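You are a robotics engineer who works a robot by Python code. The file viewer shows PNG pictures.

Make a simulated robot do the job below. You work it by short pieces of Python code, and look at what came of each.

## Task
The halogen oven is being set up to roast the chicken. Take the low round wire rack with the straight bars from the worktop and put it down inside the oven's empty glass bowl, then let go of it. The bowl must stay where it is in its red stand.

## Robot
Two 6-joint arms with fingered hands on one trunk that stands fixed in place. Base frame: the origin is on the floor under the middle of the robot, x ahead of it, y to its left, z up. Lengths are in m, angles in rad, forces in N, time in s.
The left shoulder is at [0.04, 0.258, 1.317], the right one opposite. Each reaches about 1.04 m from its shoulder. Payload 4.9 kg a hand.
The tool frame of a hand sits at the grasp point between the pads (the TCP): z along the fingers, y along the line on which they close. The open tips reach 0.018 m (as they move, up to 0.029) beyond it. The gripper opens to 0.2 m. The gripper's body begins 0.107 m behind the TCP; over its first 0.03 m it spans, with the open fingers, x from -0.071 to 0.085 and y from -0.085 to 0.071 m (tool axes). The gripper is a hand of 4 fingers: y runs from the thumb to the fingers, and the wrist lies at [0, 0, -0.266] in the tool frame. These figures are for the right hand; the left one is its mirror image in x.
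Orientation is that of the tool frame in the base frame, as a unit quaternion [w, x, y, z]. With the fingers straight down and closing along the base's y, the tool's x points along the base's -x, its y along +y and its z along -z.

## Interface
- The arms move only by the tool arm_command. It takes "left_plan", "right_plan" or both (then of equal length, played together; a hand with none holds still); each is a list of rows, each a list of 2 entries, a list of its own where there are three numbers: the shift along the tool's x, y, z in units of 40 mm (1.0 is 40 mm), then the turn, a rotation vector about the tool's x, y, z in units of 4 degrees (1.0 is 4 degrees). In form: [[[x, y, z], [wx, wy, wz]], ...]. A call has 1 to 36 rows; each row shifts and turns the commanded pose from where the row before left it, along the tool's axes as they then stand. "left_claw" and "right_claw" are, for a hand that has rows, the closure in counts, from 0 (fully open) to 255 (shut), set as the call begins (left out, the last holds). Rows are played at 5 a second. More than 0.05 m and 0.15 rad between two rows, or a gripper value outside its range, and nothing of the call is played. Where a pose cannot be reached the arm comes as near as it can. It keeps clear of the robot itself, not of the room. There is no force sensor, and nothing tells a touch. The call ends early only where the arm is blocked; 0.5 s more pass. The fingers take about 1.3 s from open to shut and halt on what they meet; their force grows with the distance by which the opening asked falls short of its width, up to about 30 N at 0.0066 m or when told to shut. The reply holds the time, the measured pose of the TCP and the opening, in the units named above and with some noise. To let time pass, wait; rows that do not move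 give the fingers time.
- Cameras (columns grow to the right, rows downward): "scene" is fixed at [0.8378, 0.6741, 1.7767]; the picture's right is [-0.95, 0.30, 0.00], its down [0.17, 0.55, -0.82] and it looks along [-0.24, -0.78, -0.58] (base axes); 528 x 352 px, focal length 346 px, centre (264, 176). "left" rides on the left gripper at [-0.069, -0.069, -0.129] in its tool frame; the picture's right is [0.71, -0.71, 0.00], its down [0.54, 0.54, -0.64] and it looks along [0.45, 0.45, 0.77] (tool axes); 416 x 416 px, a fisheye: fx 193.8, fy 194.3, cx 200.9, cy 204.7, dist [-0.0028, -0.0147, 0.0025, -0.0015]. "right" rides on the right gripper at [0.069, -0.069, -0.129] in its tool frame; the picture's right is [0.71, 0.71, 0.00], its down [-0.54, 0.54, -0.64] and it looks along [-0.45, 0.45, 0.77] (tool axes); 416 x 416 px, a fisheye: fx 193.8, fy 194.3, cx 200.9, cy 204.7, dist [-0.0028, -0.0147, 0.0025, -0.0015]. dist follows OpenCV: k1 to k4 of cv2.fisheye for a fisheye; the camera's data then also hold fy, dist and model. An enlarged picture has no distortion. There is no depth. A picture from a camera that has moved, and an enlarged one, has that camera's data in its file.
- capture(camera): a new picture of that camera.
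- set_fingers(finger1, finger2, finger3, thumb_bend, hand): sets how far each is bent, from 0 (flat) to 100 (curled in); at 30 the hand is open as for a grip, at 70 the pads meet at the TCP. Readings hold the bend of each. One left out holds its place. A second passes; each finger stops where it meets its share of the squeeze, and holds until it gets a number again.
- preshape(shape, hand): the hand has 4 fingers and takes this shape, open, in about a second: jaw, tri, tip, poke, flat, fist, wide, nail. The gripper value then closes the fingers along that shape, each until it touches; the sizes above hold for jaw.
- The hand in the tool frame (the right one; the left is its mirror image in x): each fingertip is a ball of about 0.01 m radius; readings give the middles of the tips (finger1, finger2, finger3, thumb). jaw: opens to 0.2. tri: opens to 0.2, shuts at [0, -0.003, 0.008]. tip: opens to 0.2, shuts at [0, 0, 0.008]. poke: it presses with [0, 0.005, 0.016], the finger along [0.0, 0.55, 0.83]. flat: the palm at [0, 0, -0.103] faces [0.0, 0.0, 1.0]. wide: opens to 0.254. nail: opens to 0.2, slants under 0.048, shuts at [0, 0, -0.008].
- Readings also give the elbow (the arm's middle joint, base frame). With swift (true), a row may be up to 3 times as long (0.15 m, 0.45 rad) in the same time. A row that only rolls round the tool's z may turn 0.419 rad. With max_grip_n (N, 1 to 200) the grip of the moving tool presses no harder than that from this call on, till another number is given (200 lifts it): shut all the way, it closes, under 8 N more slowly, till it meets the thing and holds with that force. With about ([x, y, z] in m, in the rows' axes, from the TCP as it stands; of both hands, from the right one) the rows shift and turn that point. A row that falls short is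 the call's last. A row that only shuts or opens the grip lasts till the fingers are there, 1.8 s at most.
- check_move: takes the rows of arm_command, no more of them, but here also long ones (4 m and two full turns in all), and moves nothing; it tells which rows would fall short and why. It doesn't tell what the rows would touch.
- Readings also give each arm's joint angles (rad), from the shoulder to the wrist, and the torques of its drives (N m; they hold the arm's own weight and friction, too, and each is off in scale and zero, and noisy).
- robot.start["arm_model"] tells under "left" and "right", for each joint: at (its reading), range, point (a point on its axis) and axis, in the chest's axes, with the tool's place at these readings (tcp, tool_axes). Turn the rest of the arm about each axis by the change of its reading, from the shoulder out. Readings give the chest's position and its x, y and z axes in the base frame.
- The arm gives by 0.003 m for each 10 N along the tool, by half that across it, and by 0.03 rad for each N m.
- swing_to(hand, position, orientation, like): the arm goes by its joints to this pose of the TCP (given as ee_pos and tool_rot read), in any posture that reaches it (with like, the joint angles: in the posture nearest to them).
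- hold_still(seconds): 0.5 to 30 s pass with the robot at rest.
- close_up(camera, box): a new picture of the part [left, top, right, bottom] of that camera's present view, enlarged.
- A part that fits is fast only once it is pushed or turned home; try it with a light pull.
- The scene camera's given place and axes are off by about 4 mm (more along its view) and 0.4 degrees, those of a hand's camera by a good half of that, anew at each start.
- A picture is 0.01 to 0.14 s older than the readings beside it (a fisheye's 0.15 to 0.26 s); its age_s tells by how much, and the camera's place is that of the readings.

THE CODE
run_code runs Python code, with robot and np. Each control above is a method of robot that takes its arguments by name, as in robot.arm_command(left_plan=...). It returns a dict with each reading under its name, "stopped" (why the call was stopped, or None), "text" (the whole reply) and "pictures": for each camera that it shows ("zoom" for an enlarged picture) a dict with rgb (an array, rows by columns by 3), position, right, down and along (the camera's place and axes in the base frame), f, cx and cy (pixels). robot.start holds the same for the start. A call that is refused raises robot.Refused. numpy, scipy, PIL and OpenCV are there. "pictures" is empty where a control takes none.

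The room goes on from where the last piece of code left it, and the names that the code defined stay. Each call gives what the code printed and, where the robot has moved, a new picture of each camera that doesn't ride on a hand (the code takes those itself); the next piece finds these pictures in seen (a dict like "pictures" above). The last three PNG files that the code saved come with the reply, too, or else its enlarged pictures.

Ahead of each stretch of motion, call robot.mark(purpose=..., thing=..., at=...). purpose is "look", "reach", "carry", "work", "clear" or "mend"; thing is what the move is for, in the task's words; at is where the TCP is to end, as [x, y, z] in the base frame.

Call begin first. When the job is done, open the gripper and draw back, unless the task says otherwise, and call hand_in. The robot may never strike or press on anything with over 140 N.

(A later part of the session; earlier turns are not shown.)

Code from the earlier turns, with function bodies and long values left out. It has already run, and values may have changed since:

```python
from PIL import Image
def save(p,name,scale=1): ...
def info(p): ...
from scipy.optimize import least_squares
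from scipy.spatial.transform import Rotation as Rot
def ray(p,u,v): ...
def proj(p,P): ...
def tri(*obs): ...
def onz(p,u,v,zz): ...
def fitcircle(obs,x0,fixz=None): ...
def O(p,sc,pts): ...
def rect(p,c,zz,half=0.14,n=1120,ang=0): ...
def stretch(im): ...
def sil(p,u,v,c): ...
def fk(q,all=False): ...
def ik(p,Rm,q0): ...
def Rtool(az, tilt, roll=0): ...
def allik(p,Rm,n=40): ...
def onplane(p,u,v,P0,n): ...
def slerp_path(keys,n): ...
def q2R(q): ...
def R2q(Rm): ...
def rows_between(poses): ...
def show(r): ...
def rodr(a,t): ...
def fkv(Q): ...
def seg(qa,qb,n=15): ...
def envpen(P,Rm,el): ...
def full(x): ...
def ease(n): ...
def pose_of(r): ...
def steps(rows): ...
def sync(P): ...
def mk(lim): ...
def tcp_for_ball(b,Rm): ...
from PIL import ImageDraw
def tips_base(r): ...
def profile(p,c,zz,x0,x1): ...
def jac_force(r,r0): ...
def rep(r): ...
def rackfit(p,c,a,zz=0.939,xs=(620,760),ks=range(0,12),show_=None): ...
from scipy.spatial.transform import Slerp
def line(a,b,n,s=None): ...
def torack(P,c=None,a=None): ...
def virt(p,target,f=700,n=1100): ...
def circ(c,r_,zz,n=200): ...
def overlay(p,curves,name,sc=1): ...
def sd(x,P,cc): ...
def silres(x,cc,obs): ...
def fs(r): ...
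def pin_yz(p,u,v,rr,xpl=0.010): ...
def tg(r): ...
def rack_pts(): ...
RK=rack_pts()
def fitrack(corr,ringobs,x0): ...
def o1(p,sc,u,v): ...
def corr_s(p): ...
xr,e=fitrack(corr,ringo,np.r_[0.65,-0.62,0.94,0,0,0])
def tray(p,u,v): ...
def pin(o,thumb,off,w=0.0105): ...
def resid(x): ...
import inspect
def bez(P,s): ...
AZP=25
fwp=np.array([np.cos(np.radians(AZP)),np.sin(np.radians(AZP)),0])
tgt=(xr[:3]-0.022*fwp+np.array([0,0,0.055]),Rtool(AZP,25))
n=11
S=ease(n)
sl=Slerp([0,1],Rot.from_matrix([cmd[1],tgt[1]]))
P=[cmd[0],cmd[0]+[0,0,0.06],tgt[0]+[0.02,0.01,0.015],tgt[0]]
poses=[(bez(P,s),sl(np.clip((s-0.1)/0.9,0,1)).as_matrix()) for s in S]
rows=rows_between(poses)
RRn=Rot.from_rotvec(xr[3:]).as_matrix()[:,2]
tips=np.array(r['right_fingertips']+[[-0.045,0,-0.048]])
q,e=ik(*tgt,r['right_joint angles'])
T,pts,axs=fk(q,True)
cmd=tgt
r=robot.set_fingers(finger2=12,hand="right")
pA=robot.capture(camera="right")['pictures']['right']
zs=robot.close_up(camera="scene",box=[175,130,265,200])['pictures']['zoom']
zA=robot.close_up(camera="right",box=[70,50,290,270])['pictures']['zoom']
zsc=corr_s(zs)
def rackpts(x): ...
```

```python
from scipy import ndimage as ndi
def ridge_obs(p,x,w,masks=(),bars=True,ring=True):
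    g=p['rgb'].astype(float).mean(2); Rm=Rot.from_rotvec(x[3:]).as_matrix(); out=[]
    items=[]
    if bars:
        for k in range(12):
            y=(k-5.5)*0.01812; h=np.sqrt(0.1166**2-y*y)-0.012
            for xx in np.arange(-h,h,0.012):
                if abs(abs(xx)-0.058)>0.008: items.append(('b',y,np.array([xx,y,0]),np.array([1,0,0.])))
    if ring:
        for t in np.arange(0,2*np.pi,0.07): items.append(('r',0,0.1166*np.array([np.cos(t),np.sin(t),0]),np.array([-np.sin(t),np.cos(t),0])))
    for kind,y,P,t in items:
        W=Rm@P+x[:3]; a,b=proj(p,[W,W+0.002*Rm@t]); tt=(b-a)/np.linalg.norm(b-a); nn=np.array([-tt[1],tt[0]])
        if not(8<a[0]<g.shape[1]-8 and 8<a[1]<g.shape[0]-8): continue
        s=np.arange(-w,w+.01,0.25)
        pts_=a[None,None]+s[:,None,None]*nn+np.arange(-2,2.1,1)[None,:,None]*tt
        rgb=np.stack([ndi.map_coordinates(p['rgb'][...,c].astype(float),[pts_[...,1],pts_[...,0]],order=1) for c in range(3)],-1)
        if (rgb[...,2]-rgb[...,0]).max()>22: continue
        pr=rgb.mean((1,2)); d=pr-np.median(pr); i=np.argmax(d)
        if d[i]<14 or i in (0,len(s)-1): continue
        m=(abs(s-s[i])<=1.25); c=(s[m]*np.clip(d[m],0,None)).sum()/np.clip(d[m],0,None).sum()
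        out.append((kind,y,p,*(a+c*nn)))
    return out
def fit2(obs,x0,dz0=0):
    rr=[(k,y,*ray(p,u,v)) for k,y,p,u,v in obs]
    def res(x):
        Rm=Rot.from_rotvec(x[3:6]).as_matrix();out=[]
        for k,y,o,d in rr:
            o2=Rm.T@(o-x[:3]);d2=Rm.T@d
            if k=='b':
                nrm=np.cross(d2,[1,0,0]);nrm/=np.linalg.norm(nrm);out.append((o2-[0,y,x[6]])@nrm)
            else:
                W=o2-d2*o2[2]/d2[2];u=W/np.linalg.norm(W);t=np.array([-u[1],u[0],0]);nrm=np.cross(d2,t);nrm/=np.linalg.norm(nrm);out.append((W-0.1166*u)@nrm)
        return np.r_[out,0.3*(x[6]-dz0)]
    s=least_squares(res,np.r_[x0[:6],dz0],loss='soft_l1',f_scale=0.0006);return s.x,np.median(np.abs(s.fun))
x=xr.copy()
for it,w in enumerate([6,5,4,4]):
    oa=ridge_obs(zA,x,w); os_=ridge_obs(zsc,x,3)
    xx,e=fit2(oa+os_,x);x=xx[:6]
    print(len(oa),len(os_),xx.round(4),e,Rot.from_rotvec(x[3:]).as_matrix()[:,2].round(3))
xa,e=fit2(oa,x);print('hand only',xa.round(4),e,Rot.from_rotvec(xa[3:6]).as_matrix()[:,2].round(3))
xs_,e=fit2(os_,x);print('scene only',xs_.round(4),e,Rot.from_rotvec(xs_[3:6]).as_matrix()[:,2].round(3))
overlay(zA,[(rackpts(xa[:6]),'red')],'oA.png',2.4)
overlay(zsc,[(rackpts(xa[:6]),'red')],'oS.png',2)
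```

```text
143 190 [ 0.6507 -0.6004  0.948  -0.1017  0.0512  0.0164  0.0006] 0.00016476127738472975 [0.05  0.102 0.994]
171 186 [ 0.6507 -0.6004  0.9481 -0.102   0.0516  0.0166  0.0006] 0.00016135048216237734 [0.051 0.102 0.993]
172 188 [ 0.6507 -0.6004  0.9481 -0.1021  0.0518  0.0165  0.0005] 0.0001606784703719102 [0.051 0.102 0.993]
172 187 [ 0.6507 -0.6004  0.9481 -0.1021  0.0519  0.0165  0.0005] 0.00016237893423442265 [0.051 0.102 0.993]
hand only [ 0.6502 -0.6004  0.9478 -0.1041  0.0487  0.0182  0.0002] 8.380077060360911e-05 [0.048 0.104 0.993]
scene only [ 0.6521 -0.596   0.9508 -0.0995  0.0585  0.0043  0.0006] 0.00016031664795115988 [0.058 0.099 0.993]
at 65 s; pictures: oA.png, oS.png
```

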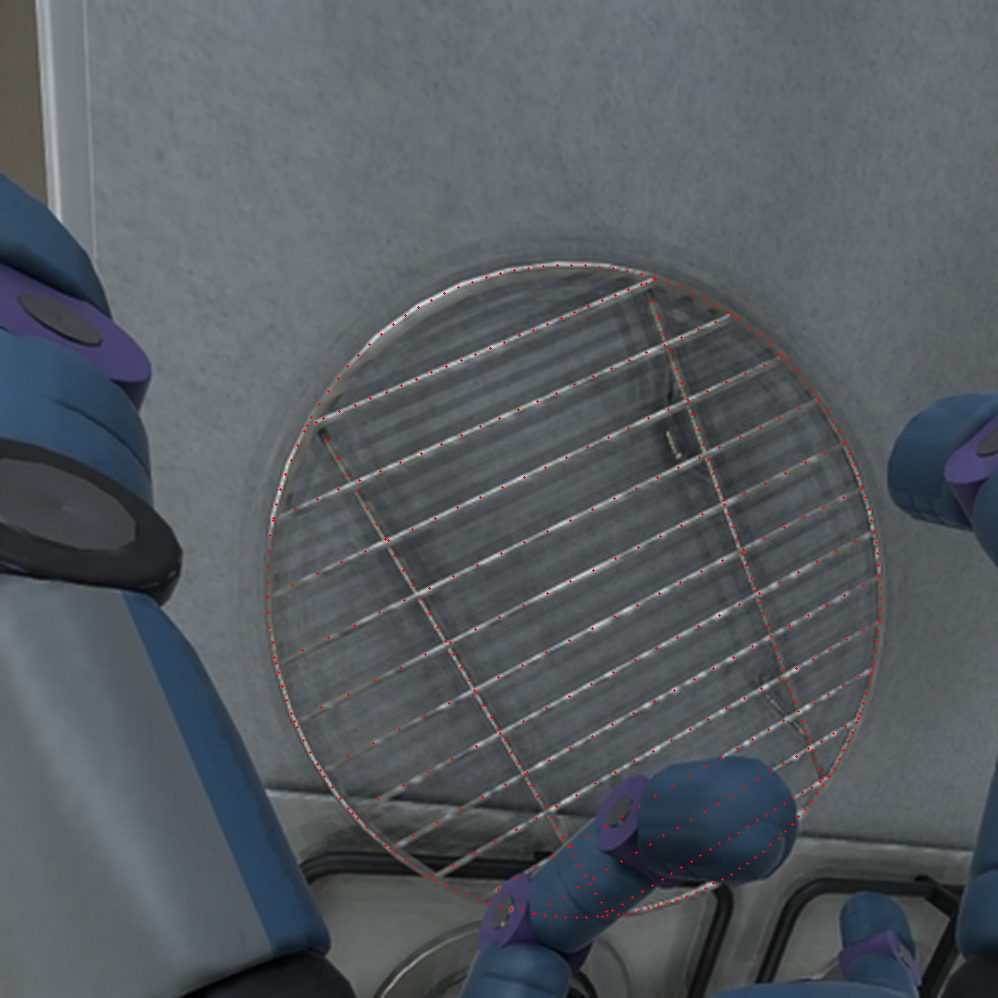

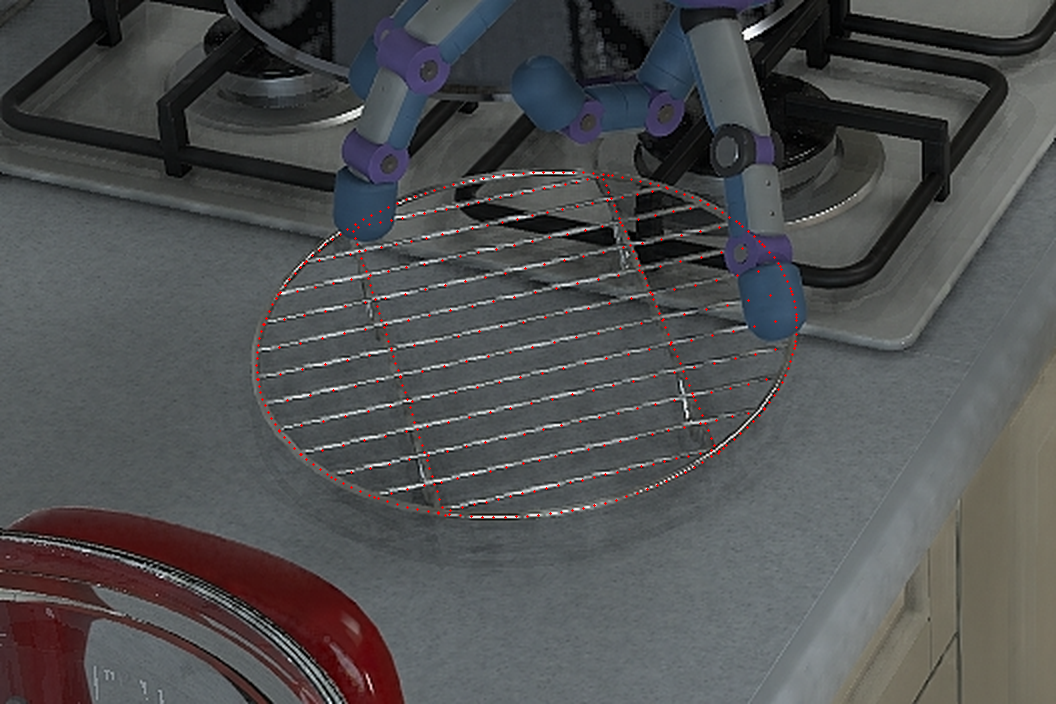

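```python
xr=xa[:6].copy(); xr[2]=0.946
RR=Rot.from_rotvec(xr[3:]).as_matrix(); nR=RR[:,2]
f_=fwp-nR*(fwp@nR); f_/=np.linalg.norm(f_); l_=np.cross(nR,f_); FR=np.c_[f_,l_,nR]
Rg=FR@Rtool(0,28)
pg=xr[:3]-0.023*f_+0.003*l_+0.002*Rg[:,2]
print(pg,Rg.round(3))
def inrack(P): return (np.atleast_2d(P)-xr[:3])@FR
tips=np.array(r['right_fingertips']+[[-0.045,0,-0.048]])
poses=line(cmd,(pg,Rg),7)
for pp,Rm in poses:
    T=inrack(tips@Rm.T+pp); print(np.c_[np.hypot(T[:,0],T[:,1]),T[:,2]].round(4)[[1,3,4]].tolist())
rows=rows_between(poses)+[[[0,0,0],[0,0,0]]];print(steps(rows))
print((tips@Rg.T+pg).round(3))
robot.mark(purpose="reach",thing="low round wire rack",at=pg.round(3).tolist())
r=robot.arm_command(right_plan=rows,max_grip_n=15);cmd=(pg,Rg)
show(r); rg1=r
print(inrack(tips_base(r)).round(4))
pB=robot.capture(camera="right")['pictures']['right']
overlay(pB,[(rackpts(xa[:6])[::2],'red'),(tips_base(r),'lime')],'pB.png',2.4)
zs=robot.close_up(camera="scene",box=[175,130,265,200])['pictures']['zoom']; save(zs,'zs.png',2)
```

```text
[ 0.6288 -0.607   0.9459] [[ 0.822  0.421  0.383]
 [ 0.415 -0.904  0.103]
 [ 0.39   0.075 -0.918]]
[[0.1467, 0.0476], [0.1378, 0.0721], [0.0912, 0.0719]]
[[0.1458, 0.0437], [0.1387, 0.0665], [0.0906, 0.0674]]
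[[0.1442, 0.0374], [0.1401, 0.0573], [0.0895, 0.0599]]
[[0.1423, 0.0295], [0.1418, 0.0457], [0.0883, 0.0506]]
[[0.1402, 0.0212], [0.1437, 0.0335], [0.087, 0.0408]]
[[0.1381, 0.0133], [0.1454, 0.022], [0.0858, 0.0315]]
[[0.1365, 0.007], [0.1468, 0.0127], [0.0849, 0.024]]
[[0.1355, 0.0032], [0.1476, 0.0071], [0.0844, 0.0195]]
(np.float64(0.0105), np.float64(0.016))
[[ 0.71  -0.567  0.975]
 [ 0.684 -0.731  0.961]
 [ 0.628 -0.602  1.009]
 [ 0.566 -0.479  0.944]
 [ 0.573 -0.631  0.972]]
stopped None
clock 66.7
right_ee_pos [0.6293, -0.6069, 0.9463]
right_tool_rot [-0.006, 0.955, 0.22, 0.201]
right_finger_gap 0.158
right_bend [36.0, 12.0, 100.0, 12.0]
right_fingertips [[0.0948, 0.0008, 0.0087], [0.0001, 0.1373, -0.008], [0.0259, -0.0002, -0.0572], [-0.0003, -0.1433, -0.0108]]
right_joint angles [0.33, 0.934, 0.0, 1.414, 1.574, -1.716, 1.518]
right_joint torques [18.58, 22.05, 0.07, 7.06, 0.32, 0.53, 0.25]
[[ 0.0663  0.0022  0.0351]
 [-0.0252 -0.1344  0.0061]
 [-0.0254  0.0032  0.0613]
 [-0.027   0.1462  0.0077]]
at 67 s; pictures: scene, pB.png, zs.png
```

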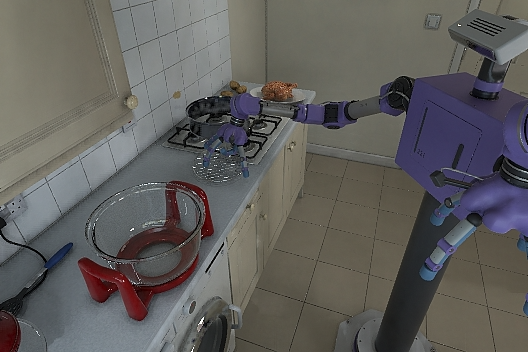

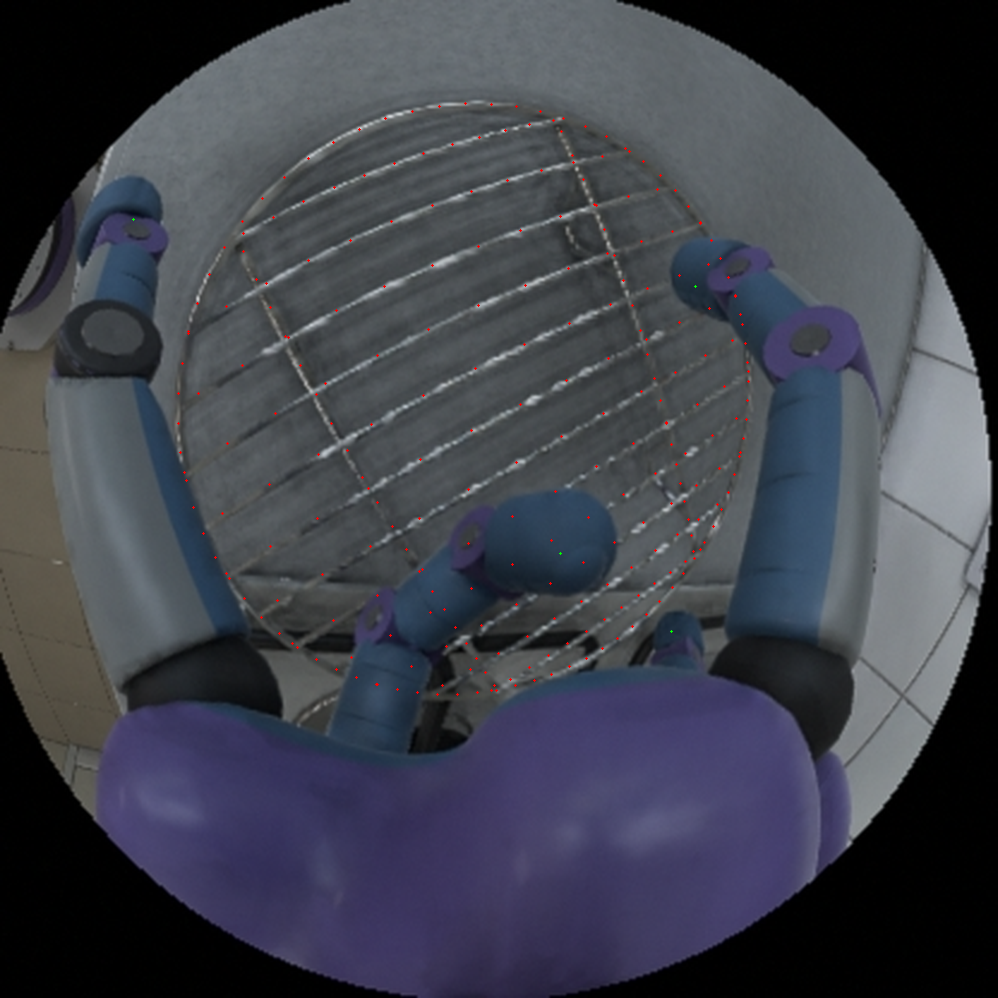

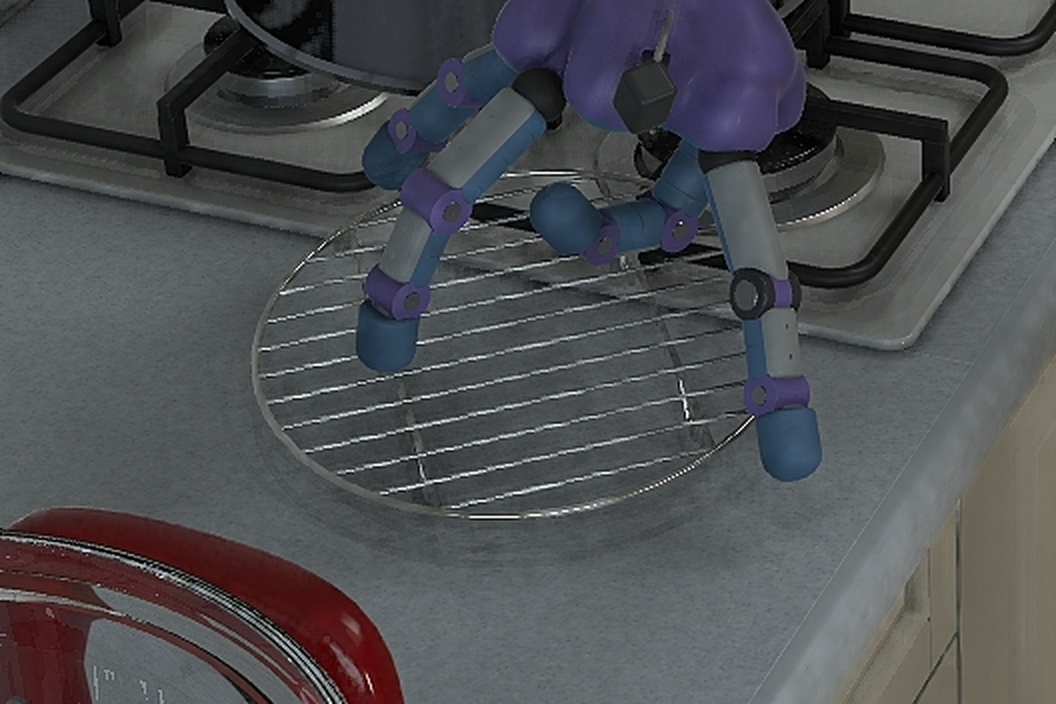

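```python
zB=robot.close_up(camera="right",box=[60,35,320,295])['pictures']['zoom']
x=xa[:6].copy()
for w in (4,3,3):
    ob=ridge_obs(zB,x,w); xb,e=fit2(ob,x); x=xb[:6]
print(len(ob),xb.round(4),e,Rot.from_rotvec(xb[3:6]).as_matrix()[:,2].round(3))
print(xa.round(4))
# camera centres, to see what the two views say about scale
cA=np.array(zA['position']);cB=np.array(zB['position'])
A_=np.c_[xa[:3]-cA-(xb[:3]-cB)]; k=np.linalg.lstsq(A_,cB-cA,rcond=None)[0]; print('scale',k,cA,cB,cA+k*(xa[:3]-cA),cB+k*(xb[:3]-cB))
overlay(zB,[(rackpts(xb[:6]),'red')],'oB.png',2.4)
```

```text
123 [ 0.6494 -0.6008  0.9491 -0.1051  0.0474  0.0184  0.0003] 0.00010389941003560946 [0.046 0.105 0.993]
[ 0.6502 -0.6004  0.9478 -0.1041  0.0487  0.0182  0.0002]
scale [0.9797] [ 0.6094 -0.5465  1.1472] [ 0.6076 -0.529   1.087 ] [ 0.6493 -0.5993  0.9519] [ 0.6485 -0.5993  0.9519]
at 67 s; pictures: oB.png
```

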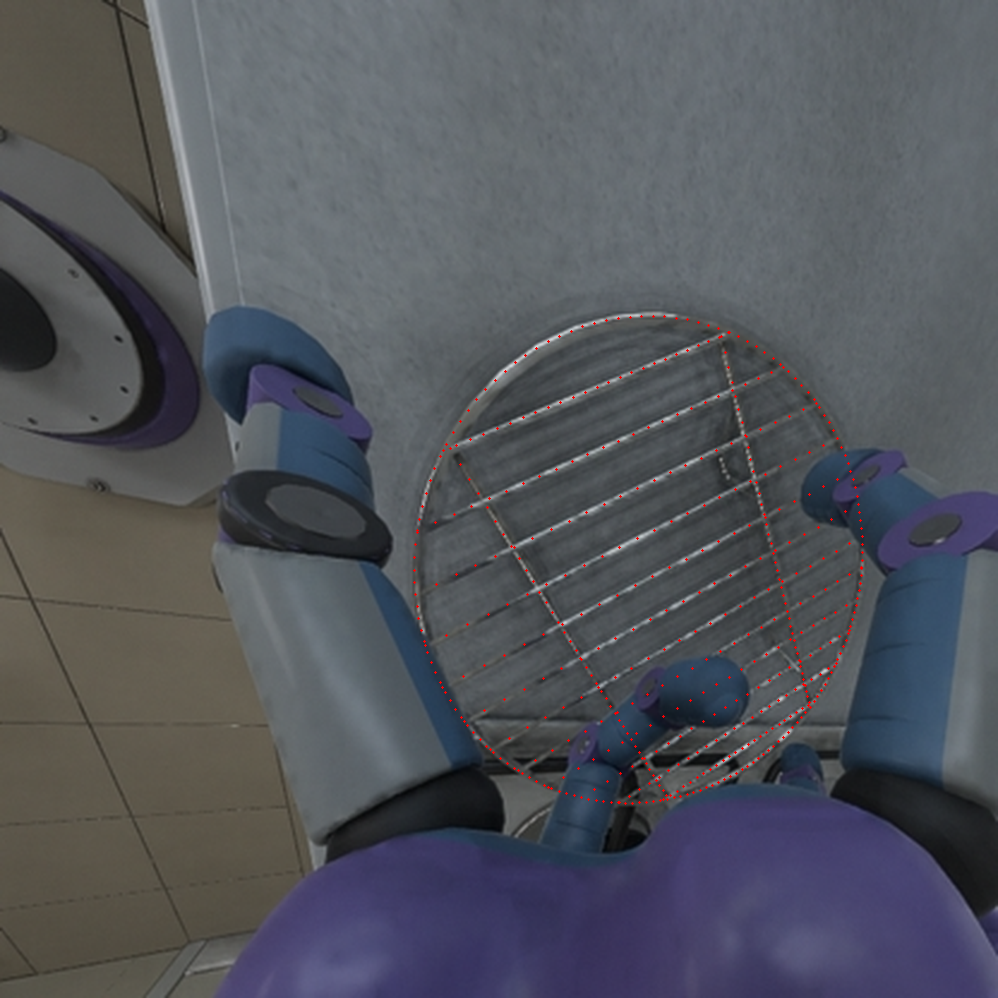

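```python
pg2=pg-0.0065*l_
rows=rows_between(line(cmd,(pg2,Rg),2))
robot.mark(purpose="reach",thing="low round wire rack",at=pg2.round(3).tolist())
r=robot.arm_command(right_plan=rows);cmd=(pg2,Rg);rg1=r
r=robot.set_fingers(finger2=23,thumb_bend=20,hand="right");fs(r)
print(inrack(tips_base(r)).round(4)); rt1=r
zC=robot.close_up(camera="right",box=[60,35,320,295])['pictures']['zoom']
x=xb[:6].copy()
for w in (5,3,3):
    oc=ridge_obs(zC,x,w); xc,e=fit2(oc,x); x=xc[:6]
print(len(oc),xc.round(4),e,Rot.from_rotvec(xc[3:6]).as_matrix()[:,2].round(3))
overlay(zC,[(rackpts(xc[:6]),'red'),(tips_base(r),'lime')],'oC.png',2.4)
zs=robot.close_up(camera="scene",box=[175,130,265,200])['pictures']['zoom']; save(zs,'zs.png',2)
```

```text
68.9 fingers 0.1489 [36.0, 23.0, 100.0, 20.0] [[0.0948, 0.0008, 0.0087], [0.0006, 0.1206, 0.0031], [0.0259, -0.0002, -0.0572], [0.0005, -0.1328, -0.0035]]
[[ 0.0659 -0.0037  0.0333]
 [-0.0199 -0.1237 -0.0054]
 [-0.0257 -0.0027  0.0594]
 [-0.0233  0.1298 -0.0002]]
118 [ 0.6498 -0.5986  0.9497 -0.1009  0.0492  0.0171 -0.0002] 0.00010054129453920093 [0.048 0.101 0.994]
at 69 s; pictures: scene, oC.png, zs.png
```

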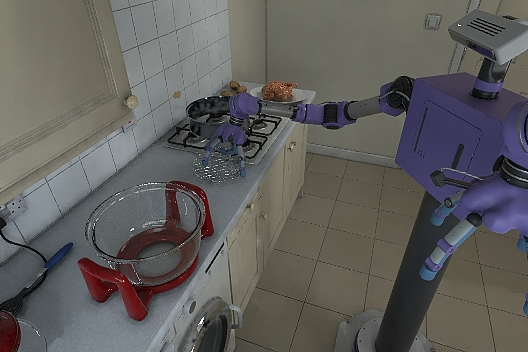

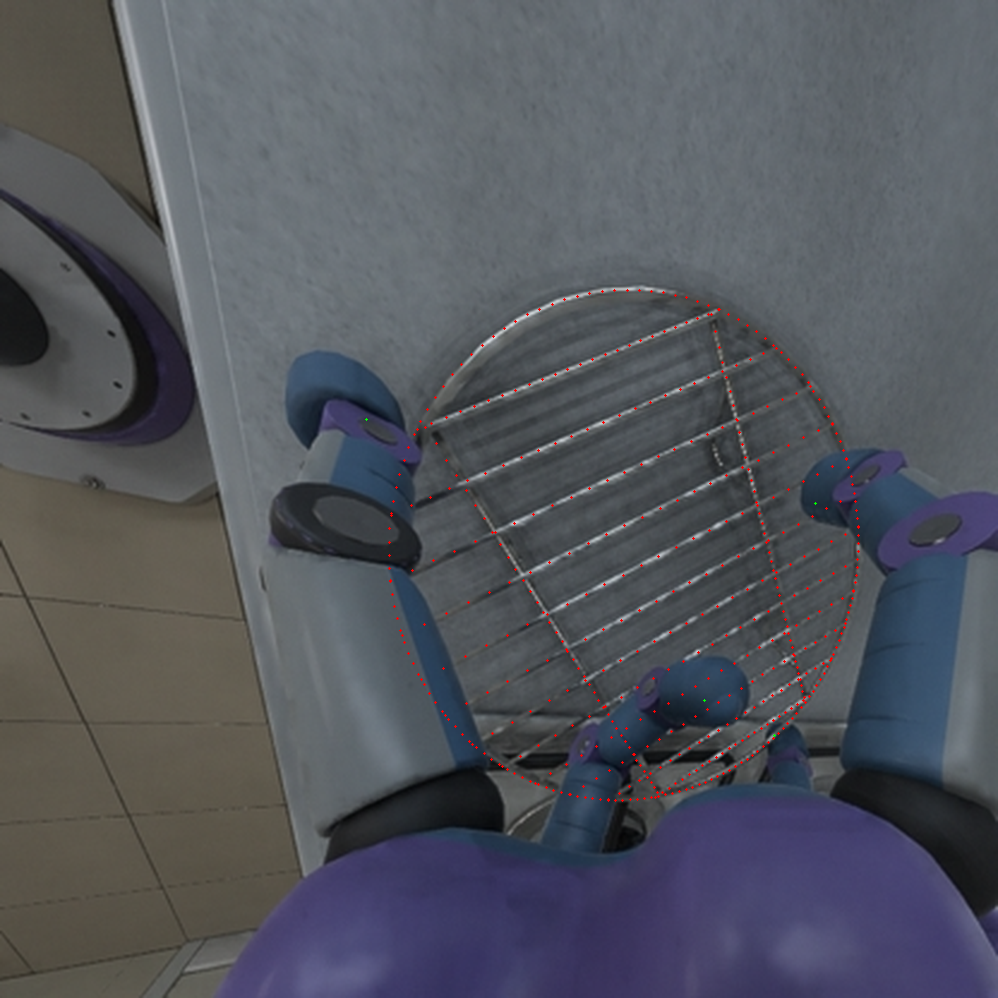

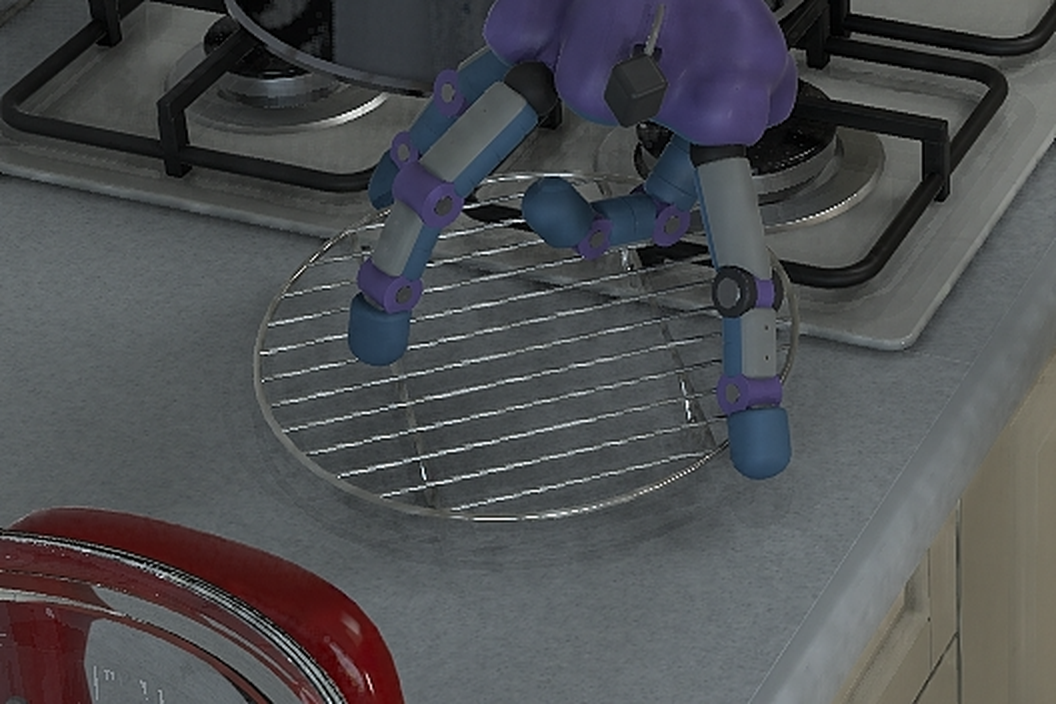

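```python
def fitnow(x0,box=[60,35,320,295],name='oC.png',r_=None,ws=(6,4,3,3)):
    z=robot.close_up(camera="right",box=box)['pictures']['zoom']; x=np.array(x0[:6]).copy()
    for w in ws:
        o=ridge_obs(z,x,w); xx,e=fit2(o,x); x=xx[:6]
    print(len(o),x.round(4),round(e,5),Rot.from_rotvec(x[3:6]).as_matrix()[:,2].round(3))
    overlay(z,[(rackpts(x),'red')]+([(tips_base(r_),'lime')] if r_ else []),name,2.4)
    return x
robot.mark(purpose="reach",thing="low round wire rack",at=pg2.round(3).tolist())
r=robot.set_fingers(finger2=33,thumb_bend=31,hand="right");fs(r); rt2=r
print(r['right_ee_pos'],jac_force(r,rg1).round(1))
xd=fitnow(xc,r_=r)
Rd=Rot.from_rotvec(xd[3:]).as_matrix(); T=(tips_base(r)-xd[:3])@Rd; print(np.c_[np.hypot(T[:,0],T[:,1]),T[:,2]].round(4))
zs=robot.close_up(camera="scene",box=[175,130,265,200])['pictures']['zoom']; save(zs,'zs.png',2)
```

```text
69.9 fingers 0.1359 [36.0, 18.0, 100.0, 31.0] [[0.0948, 0.0008, 0.0087], [0.0003, 0.1274, -0.0011], [0.0259, -0.0002, -0.0572], [0.0004, -0.1171, 0.0058]]
[0.6312, -0.6124, 0.9491] [-2.8  2.7  5.5]
120 [ 0.6544 -0.603   0.9491 -0.1497  0.0017  0.0156] 0.00012 [0.001 0.149 0.989]
[[ 0.0636  0.0334]
 [ 0.1282 -0.008 ]
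 [ 0.0276  0.0612]
 [ 0.1207  0.0007]]
at 70 s; pictures: scene, oC.png, zs.png
```

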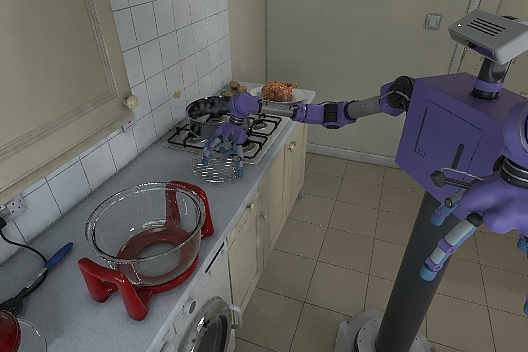

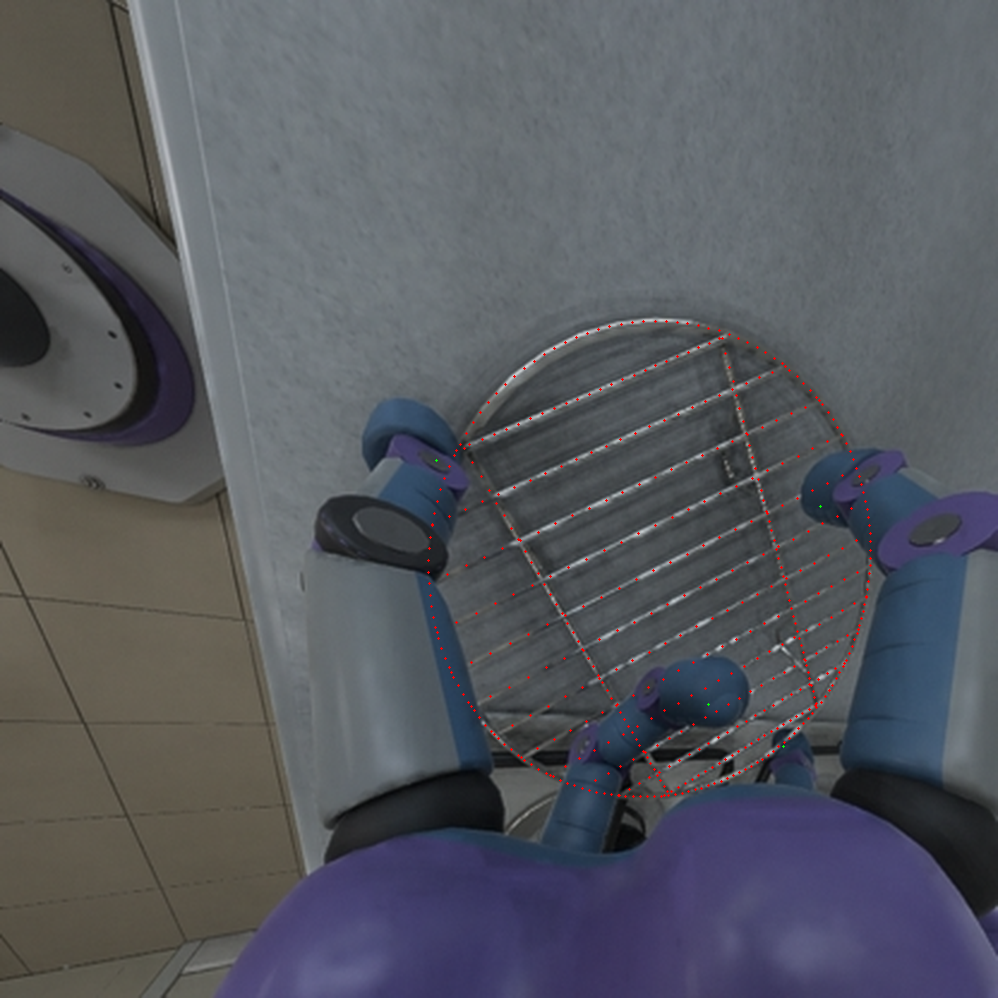

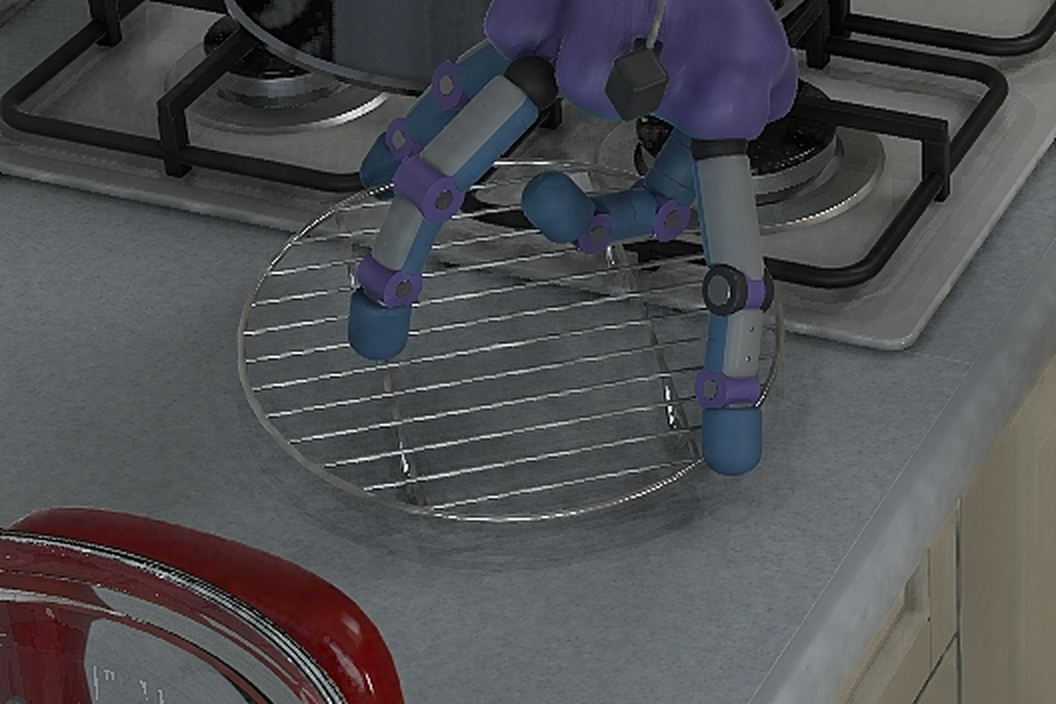

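```python
pl=pg2+np.array([0.003,0.003,0.04])
rows=rows_between(line(cmd,(pl,Rg),7));print(steps(rows))
robot.mark(purpose="carry",thing="low round wire rack",at=pl.round(3).tolist())
r=robot.arm_command(right_plan=rows);cmd=(pl,Rg);fs(r);rl1=r
print(r['right_ee_pos'],jac_force(r,rg1).round(1))
x0=xd.copy();x0[:3]+=np.array(r['right_ee_pos'])-np.array(rt2['right_ee_pos'])
xe=fitnow(x0,r_=r)
Rd=Rot.from_rotvec(xe[3:]).as_matrix(); T=(tips_base(r)-xe[:3])@Rd; print(np.c_[np.hypot(T[:,0],T[:,1]),T[:,2]].round(4))
zs=robot.close_up(camera="scene",box=[175,125,265,195])['pictures']['zoom']; save(zs,'zs.png',2)
```

```text
(np.float64(0.0076), np.float64(0.0))
71.6 fingers 0.1341 [36.0, 28.0, 100.0, 31.0] [[0.0948, 0.0008, 0.0087], [0.0006, 0.1129, 0.007], [0.0259, -0.0002, -0.0572], [0.0004, -0.1151, 0.0069]]
[0.6356, -0.6098, 0.9866] [-3.3  0.6  0.8]
60 [ 0.6509 -0.594   0.952  -0.1367  0.0085  0.0388] 0.00018 [0.006 0.136 0.991]
[[0.0677 0.0663]
 [0.1258 0.021 ]
 [0.0287 0.0947]
 [0.1051 0.0311]]
at 72 s; pictures: scene, oC.png, zs.png
```

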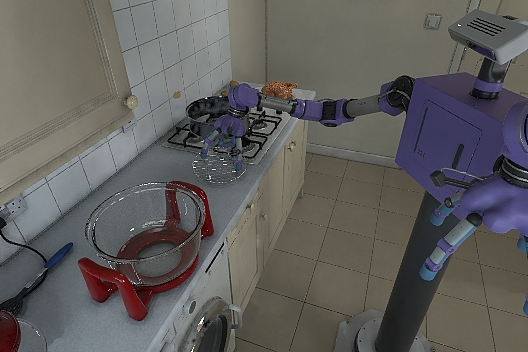

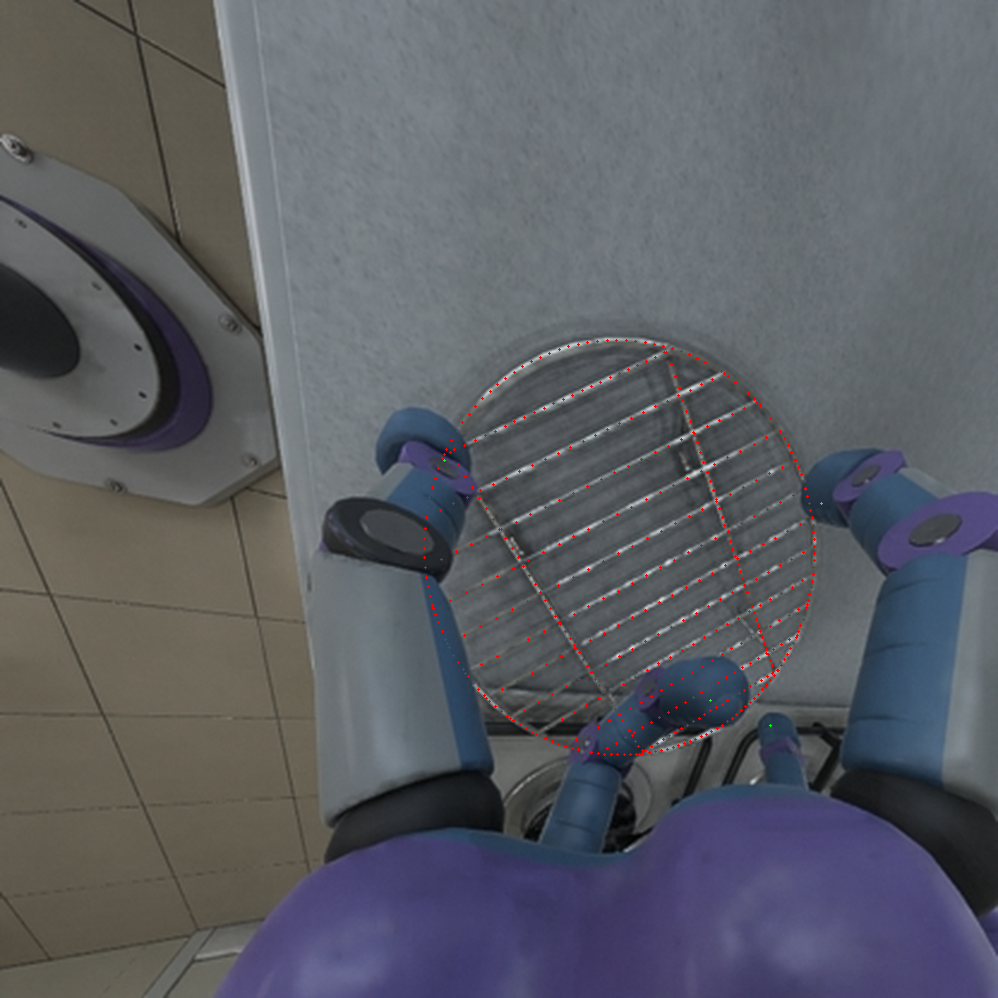

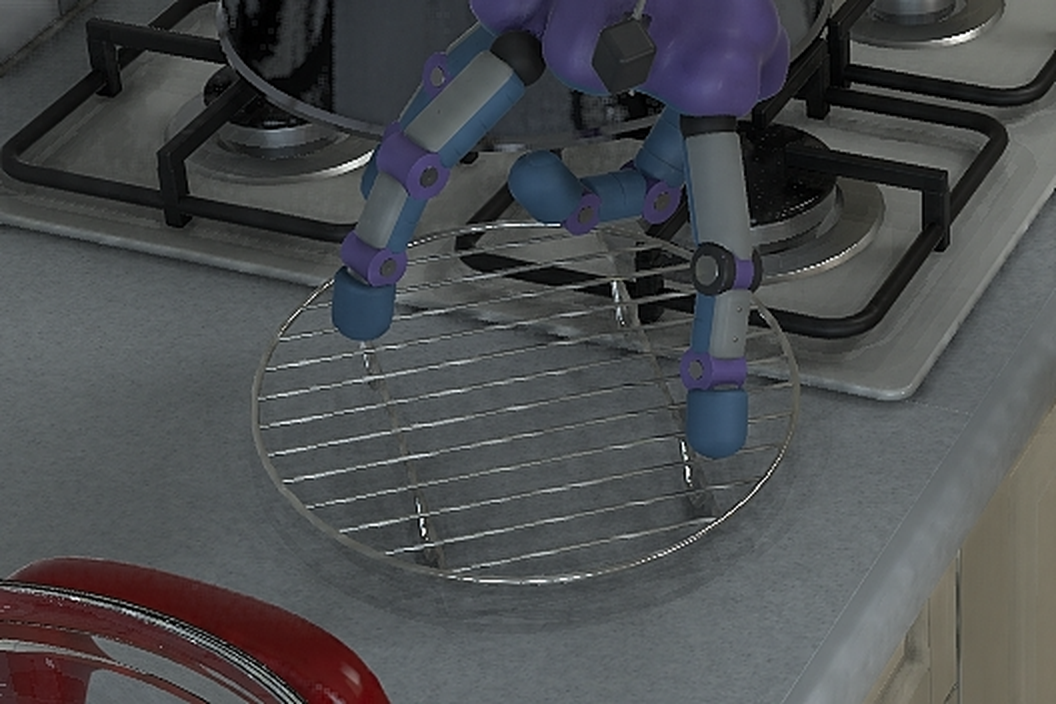

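```python
def totool(p,r_):
    P,Rm=pose_of(r_); q=dict(p); q['position']=Rm.T@(np.array(p['position'])-P)
    for k in ('right','down','along'): q[k]=Rm.T@np.array(p[k])
    return q
pics=[(k,v) for k,v in globals().items() if isinstance(v,dict) and 'rgb' in v]
print([(k,v['rgb'].shape[:2],v.get('model'),np.round(v['position'],2).tolist()) for k,v in pics])
p0=robot.start['pictures']; print(p0.keys())
save(p0['right'],'p0.png',2.4)
fe=[(k,v) for k,v in pics if v.get('model')=='fisheye']
W=Image.new('RGB',(416*4,416*((len(fe)+3)//4)))
for i,(k,v) in enumerate(fe):
    I=Image.fromarray(v['rgb']);ImageDraw.Draw(I).text((5,5),k,fill='yellow');W.paste(I,(416*(i%4),416*(i//4)))
W.save('sheet.png')
```

```text
[('s0', (352, 528), None, [0.84, 0.67, 1.78]), ('z', (352, 528), None, [0.84, 0.67, 1.78]), ('z2', (416, 416), None, [0.79, -0.5, 1.11]), ('z3', (352, 528), None, [0.84, 0.67, 1.78]), ('R', (416, 416), 'fisheye', [0.26, -0.43, 1.41]), ('zr', (416, 416), None, [0.26, -0.43, 1.41]), ('zb', (416, 416), None, [0.26, -0.43, 1.41]), ('z4', (352, 528), None, [0.84, 0.67, 1.78]), ('zA', (416, 416), None, [0.61, -0.55, 1.15]), ('zB', (416, 416), None, [0.61, -0.53, 1.09]), ('zC', (416, 416), None, [0.61, -0.53, 1.09]), ('h1', (352, 528), None, [0.84, 0.67, 1.78]), ('h2', (416, 416), None, [0.26, -0.43, 1.41]), ('h3', (352, 528), None, [0.84, 0.67, 1.78]), ('h4', (416, 416), None, [0.26, -0.43, 1.41]), ('h5', (352, 528), None, [0.84, 0.67, 1.78]), ('R1', (416, 416), 'fisheye', [0.53, -0.33, 1.23]), ('R2', (416, 416), 'fisheye', [0.72, -0.48, 1.22]), ('zr2', (416, 416), None, [0.72, -0.48, 1.22]), ('R3', (416, 416), 'fisheye', [0.76, -0.53, 1.11]), ('zr3', (416, 416), None, [0.76, -0.53, 1.11]), ('zs3', (352, 528), None, [0.84, 0.67, 1.78]), ('zr3b', (416, 416), None, [0.76, -0.53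, 1.11]), ('zr4', (416, 416), None, [0.76, -0.54, 1.1]), ('zs4', (352, 528), None, [0.84, 0.67, 1.78]), ('zr5', (416, 416), None, [0.76, -0.53, 1.1]), ('zr5b', (416, 416), None, [0.76, -0.53, 1.1]), ('zs5', (352, 528), None, [0.84, 0.67, 1.78]), ('zr6', (416, 416), None, [0.76, -0.54, 1.13]), ('zr6b', (416, 416), None, [0.76, -0.54, 1.13]), ('zs6', (352, 528), None, [0.84, 0.67, 1.78]), ('zr7', (416, 416), None, [0.76, -0.54, 1.1]), ('zr8', (416, 416), None, [0.76, -0.53, 1.11]), ('zr8b', (416, 416), None, [0.76, -0.53, 1.11]), ('zr9', (416, 416), None, [0.76, -0.53, 1.1]), ('zr9b', (416, 416), None, [0.76, -0.53, 1.1]), ('zs9', (352, 528), None, [0.84, 0.67, 1.78]), ('zr10', (416, 416), None, [0.76, -0.54, 1.13]), ('zr10b', (416, 416), None, [0.76, -0.54, 1.13]), ('zs10', (352, 528), None, [0.84, 0.67, 1.78]), ('zr10c', (416, 416), None, [0.76, -0.54, 1.13]), ('zr11', (416, 416), None, [0.78, -0.58, 1.11]), ('zr11c', (416, 416), None, [0.78, -0.58, 1.11]), ('zs11', (352, 528), None, [0.84, 0.67, 1.78]), ('zr12', (416, 416), None, [0.78, -0.59, 1.1]), ('zs12', (352, 528), None, [0.84, 0.67, 1.78]), ('zr13', (416, 416), None, [0.78, -0.58, 1.1]), ('zs13', (352, 528), None, [0.84, 0.67, 1.78]), ('zr13d', (416, 416), None, [0.78, -0.58, 1.1]), ('zr14', (416, 416), None, [0.79, -0.58, 1.11]), ('zr15', (416, 416), None, [0.79, -0.58, 1.09]), ('zs15', (352, 528), None, [0.84, 0.67, 1.78]), ('zr16', (416, 416), None, [0.79, -0.58, 1.1]), ('zr17', (416, 416), None, [0.79, -0.58, 1.1]), ('zD', (352, 528), None, [0.84, 0.67, 1.78]), ('zE', (352, 528), None, [0.84, 0.67, 1.78]), ('zF', (352, 528), None, [0.84, 0.67, 1.78]), ('V1', (1100, 1100), None, [0.53, -0.33, 1.23]), ('zs', (352, 528), None, [0.84, 0.67, 1.78]), ('zs18', (352, 528), None, [0.84, 0.67, 1.78]), ('zs19', (352, 528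), None, [0.84, 0.67, 1.78]), ('zr19', (416, 416), None, [0.79, -0.58, 1.14]), ('zs20', (352, 528), None, [0.84, 0.67, 1.78]), ('zr20', (416, 416), None, [0.79, -0.58, 1.14]), ('R5', (416, 416), 'fisheye', [0.77, -0.53, 1.14]), ('zr21', (416, 416), None, [0.77, -0.53, 1.14]), ('zs21', (352, 528), None, [0.84, 0.67, 1.78]), ('zs22', (352, 528), None, [0.84, 0.67, 1.78]), ('R6', (416, 416), 'fisheye', [0.78, -0.53, 1.08]), ('zs23', (352, 528), None, [0.84, 0.67, 1.78]), ('R7', (416, 416), 'fisheye', [0.78, -0.53, 1.08]), ('zr23', (416, 416), None, [0.78, -0.53, 1.08]), ('zr23b', (416, 416), None, [0.78, -0.53, 1.08]), ('zr23c', (416, 416), None, [0.78, -0.53, 1.08]), ('zs24', (352, 528), None, [0.84, 0.67, 1.78]), ('R8', (416, 416), 'fisheye', [0.78, -0.53, 1.08]), ('zs25', (352, 528), None, [0.84, 0.67, 1.78]), ('R9', (416, 416), 'fisheye', [0.79, -0.5, 1.11]), ('zr25', (416, 416), None, [0.79, -0.5, 1.11]), ('zs26', (352, 528), None, [0.84, 0.67, 1.78]), ('zr26', (416, 416), None, [0.79, -0.5, 1.11]), ('S26', (352, 528), None, [0.84, 0.67, 1.78]), ('s26', (352, 528), None, [0.84, 0.67, 1.78]), ('s0c', (352, 528), None, [0.84, 0.67, 1.78]), ('Rfe', (416, 416), 'fisheye', [0.77, -0.53, 1.14]), ('z1', (416, 416), None, [0.79, -0.5, 1.11]), ('pA', (416, 416), 'fisheye', [0.61, -0.55, 1.15]), ('zsc', (352, 528), None, [0.84, 0.67, 1.78]), ('pB', (416, 416), 'fisheye', [0.61, -0.53, 1.09])]
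dict_keys(['scene', 'right', 'left'])
at 72 s; pictures: p0.png, sheet.png
```

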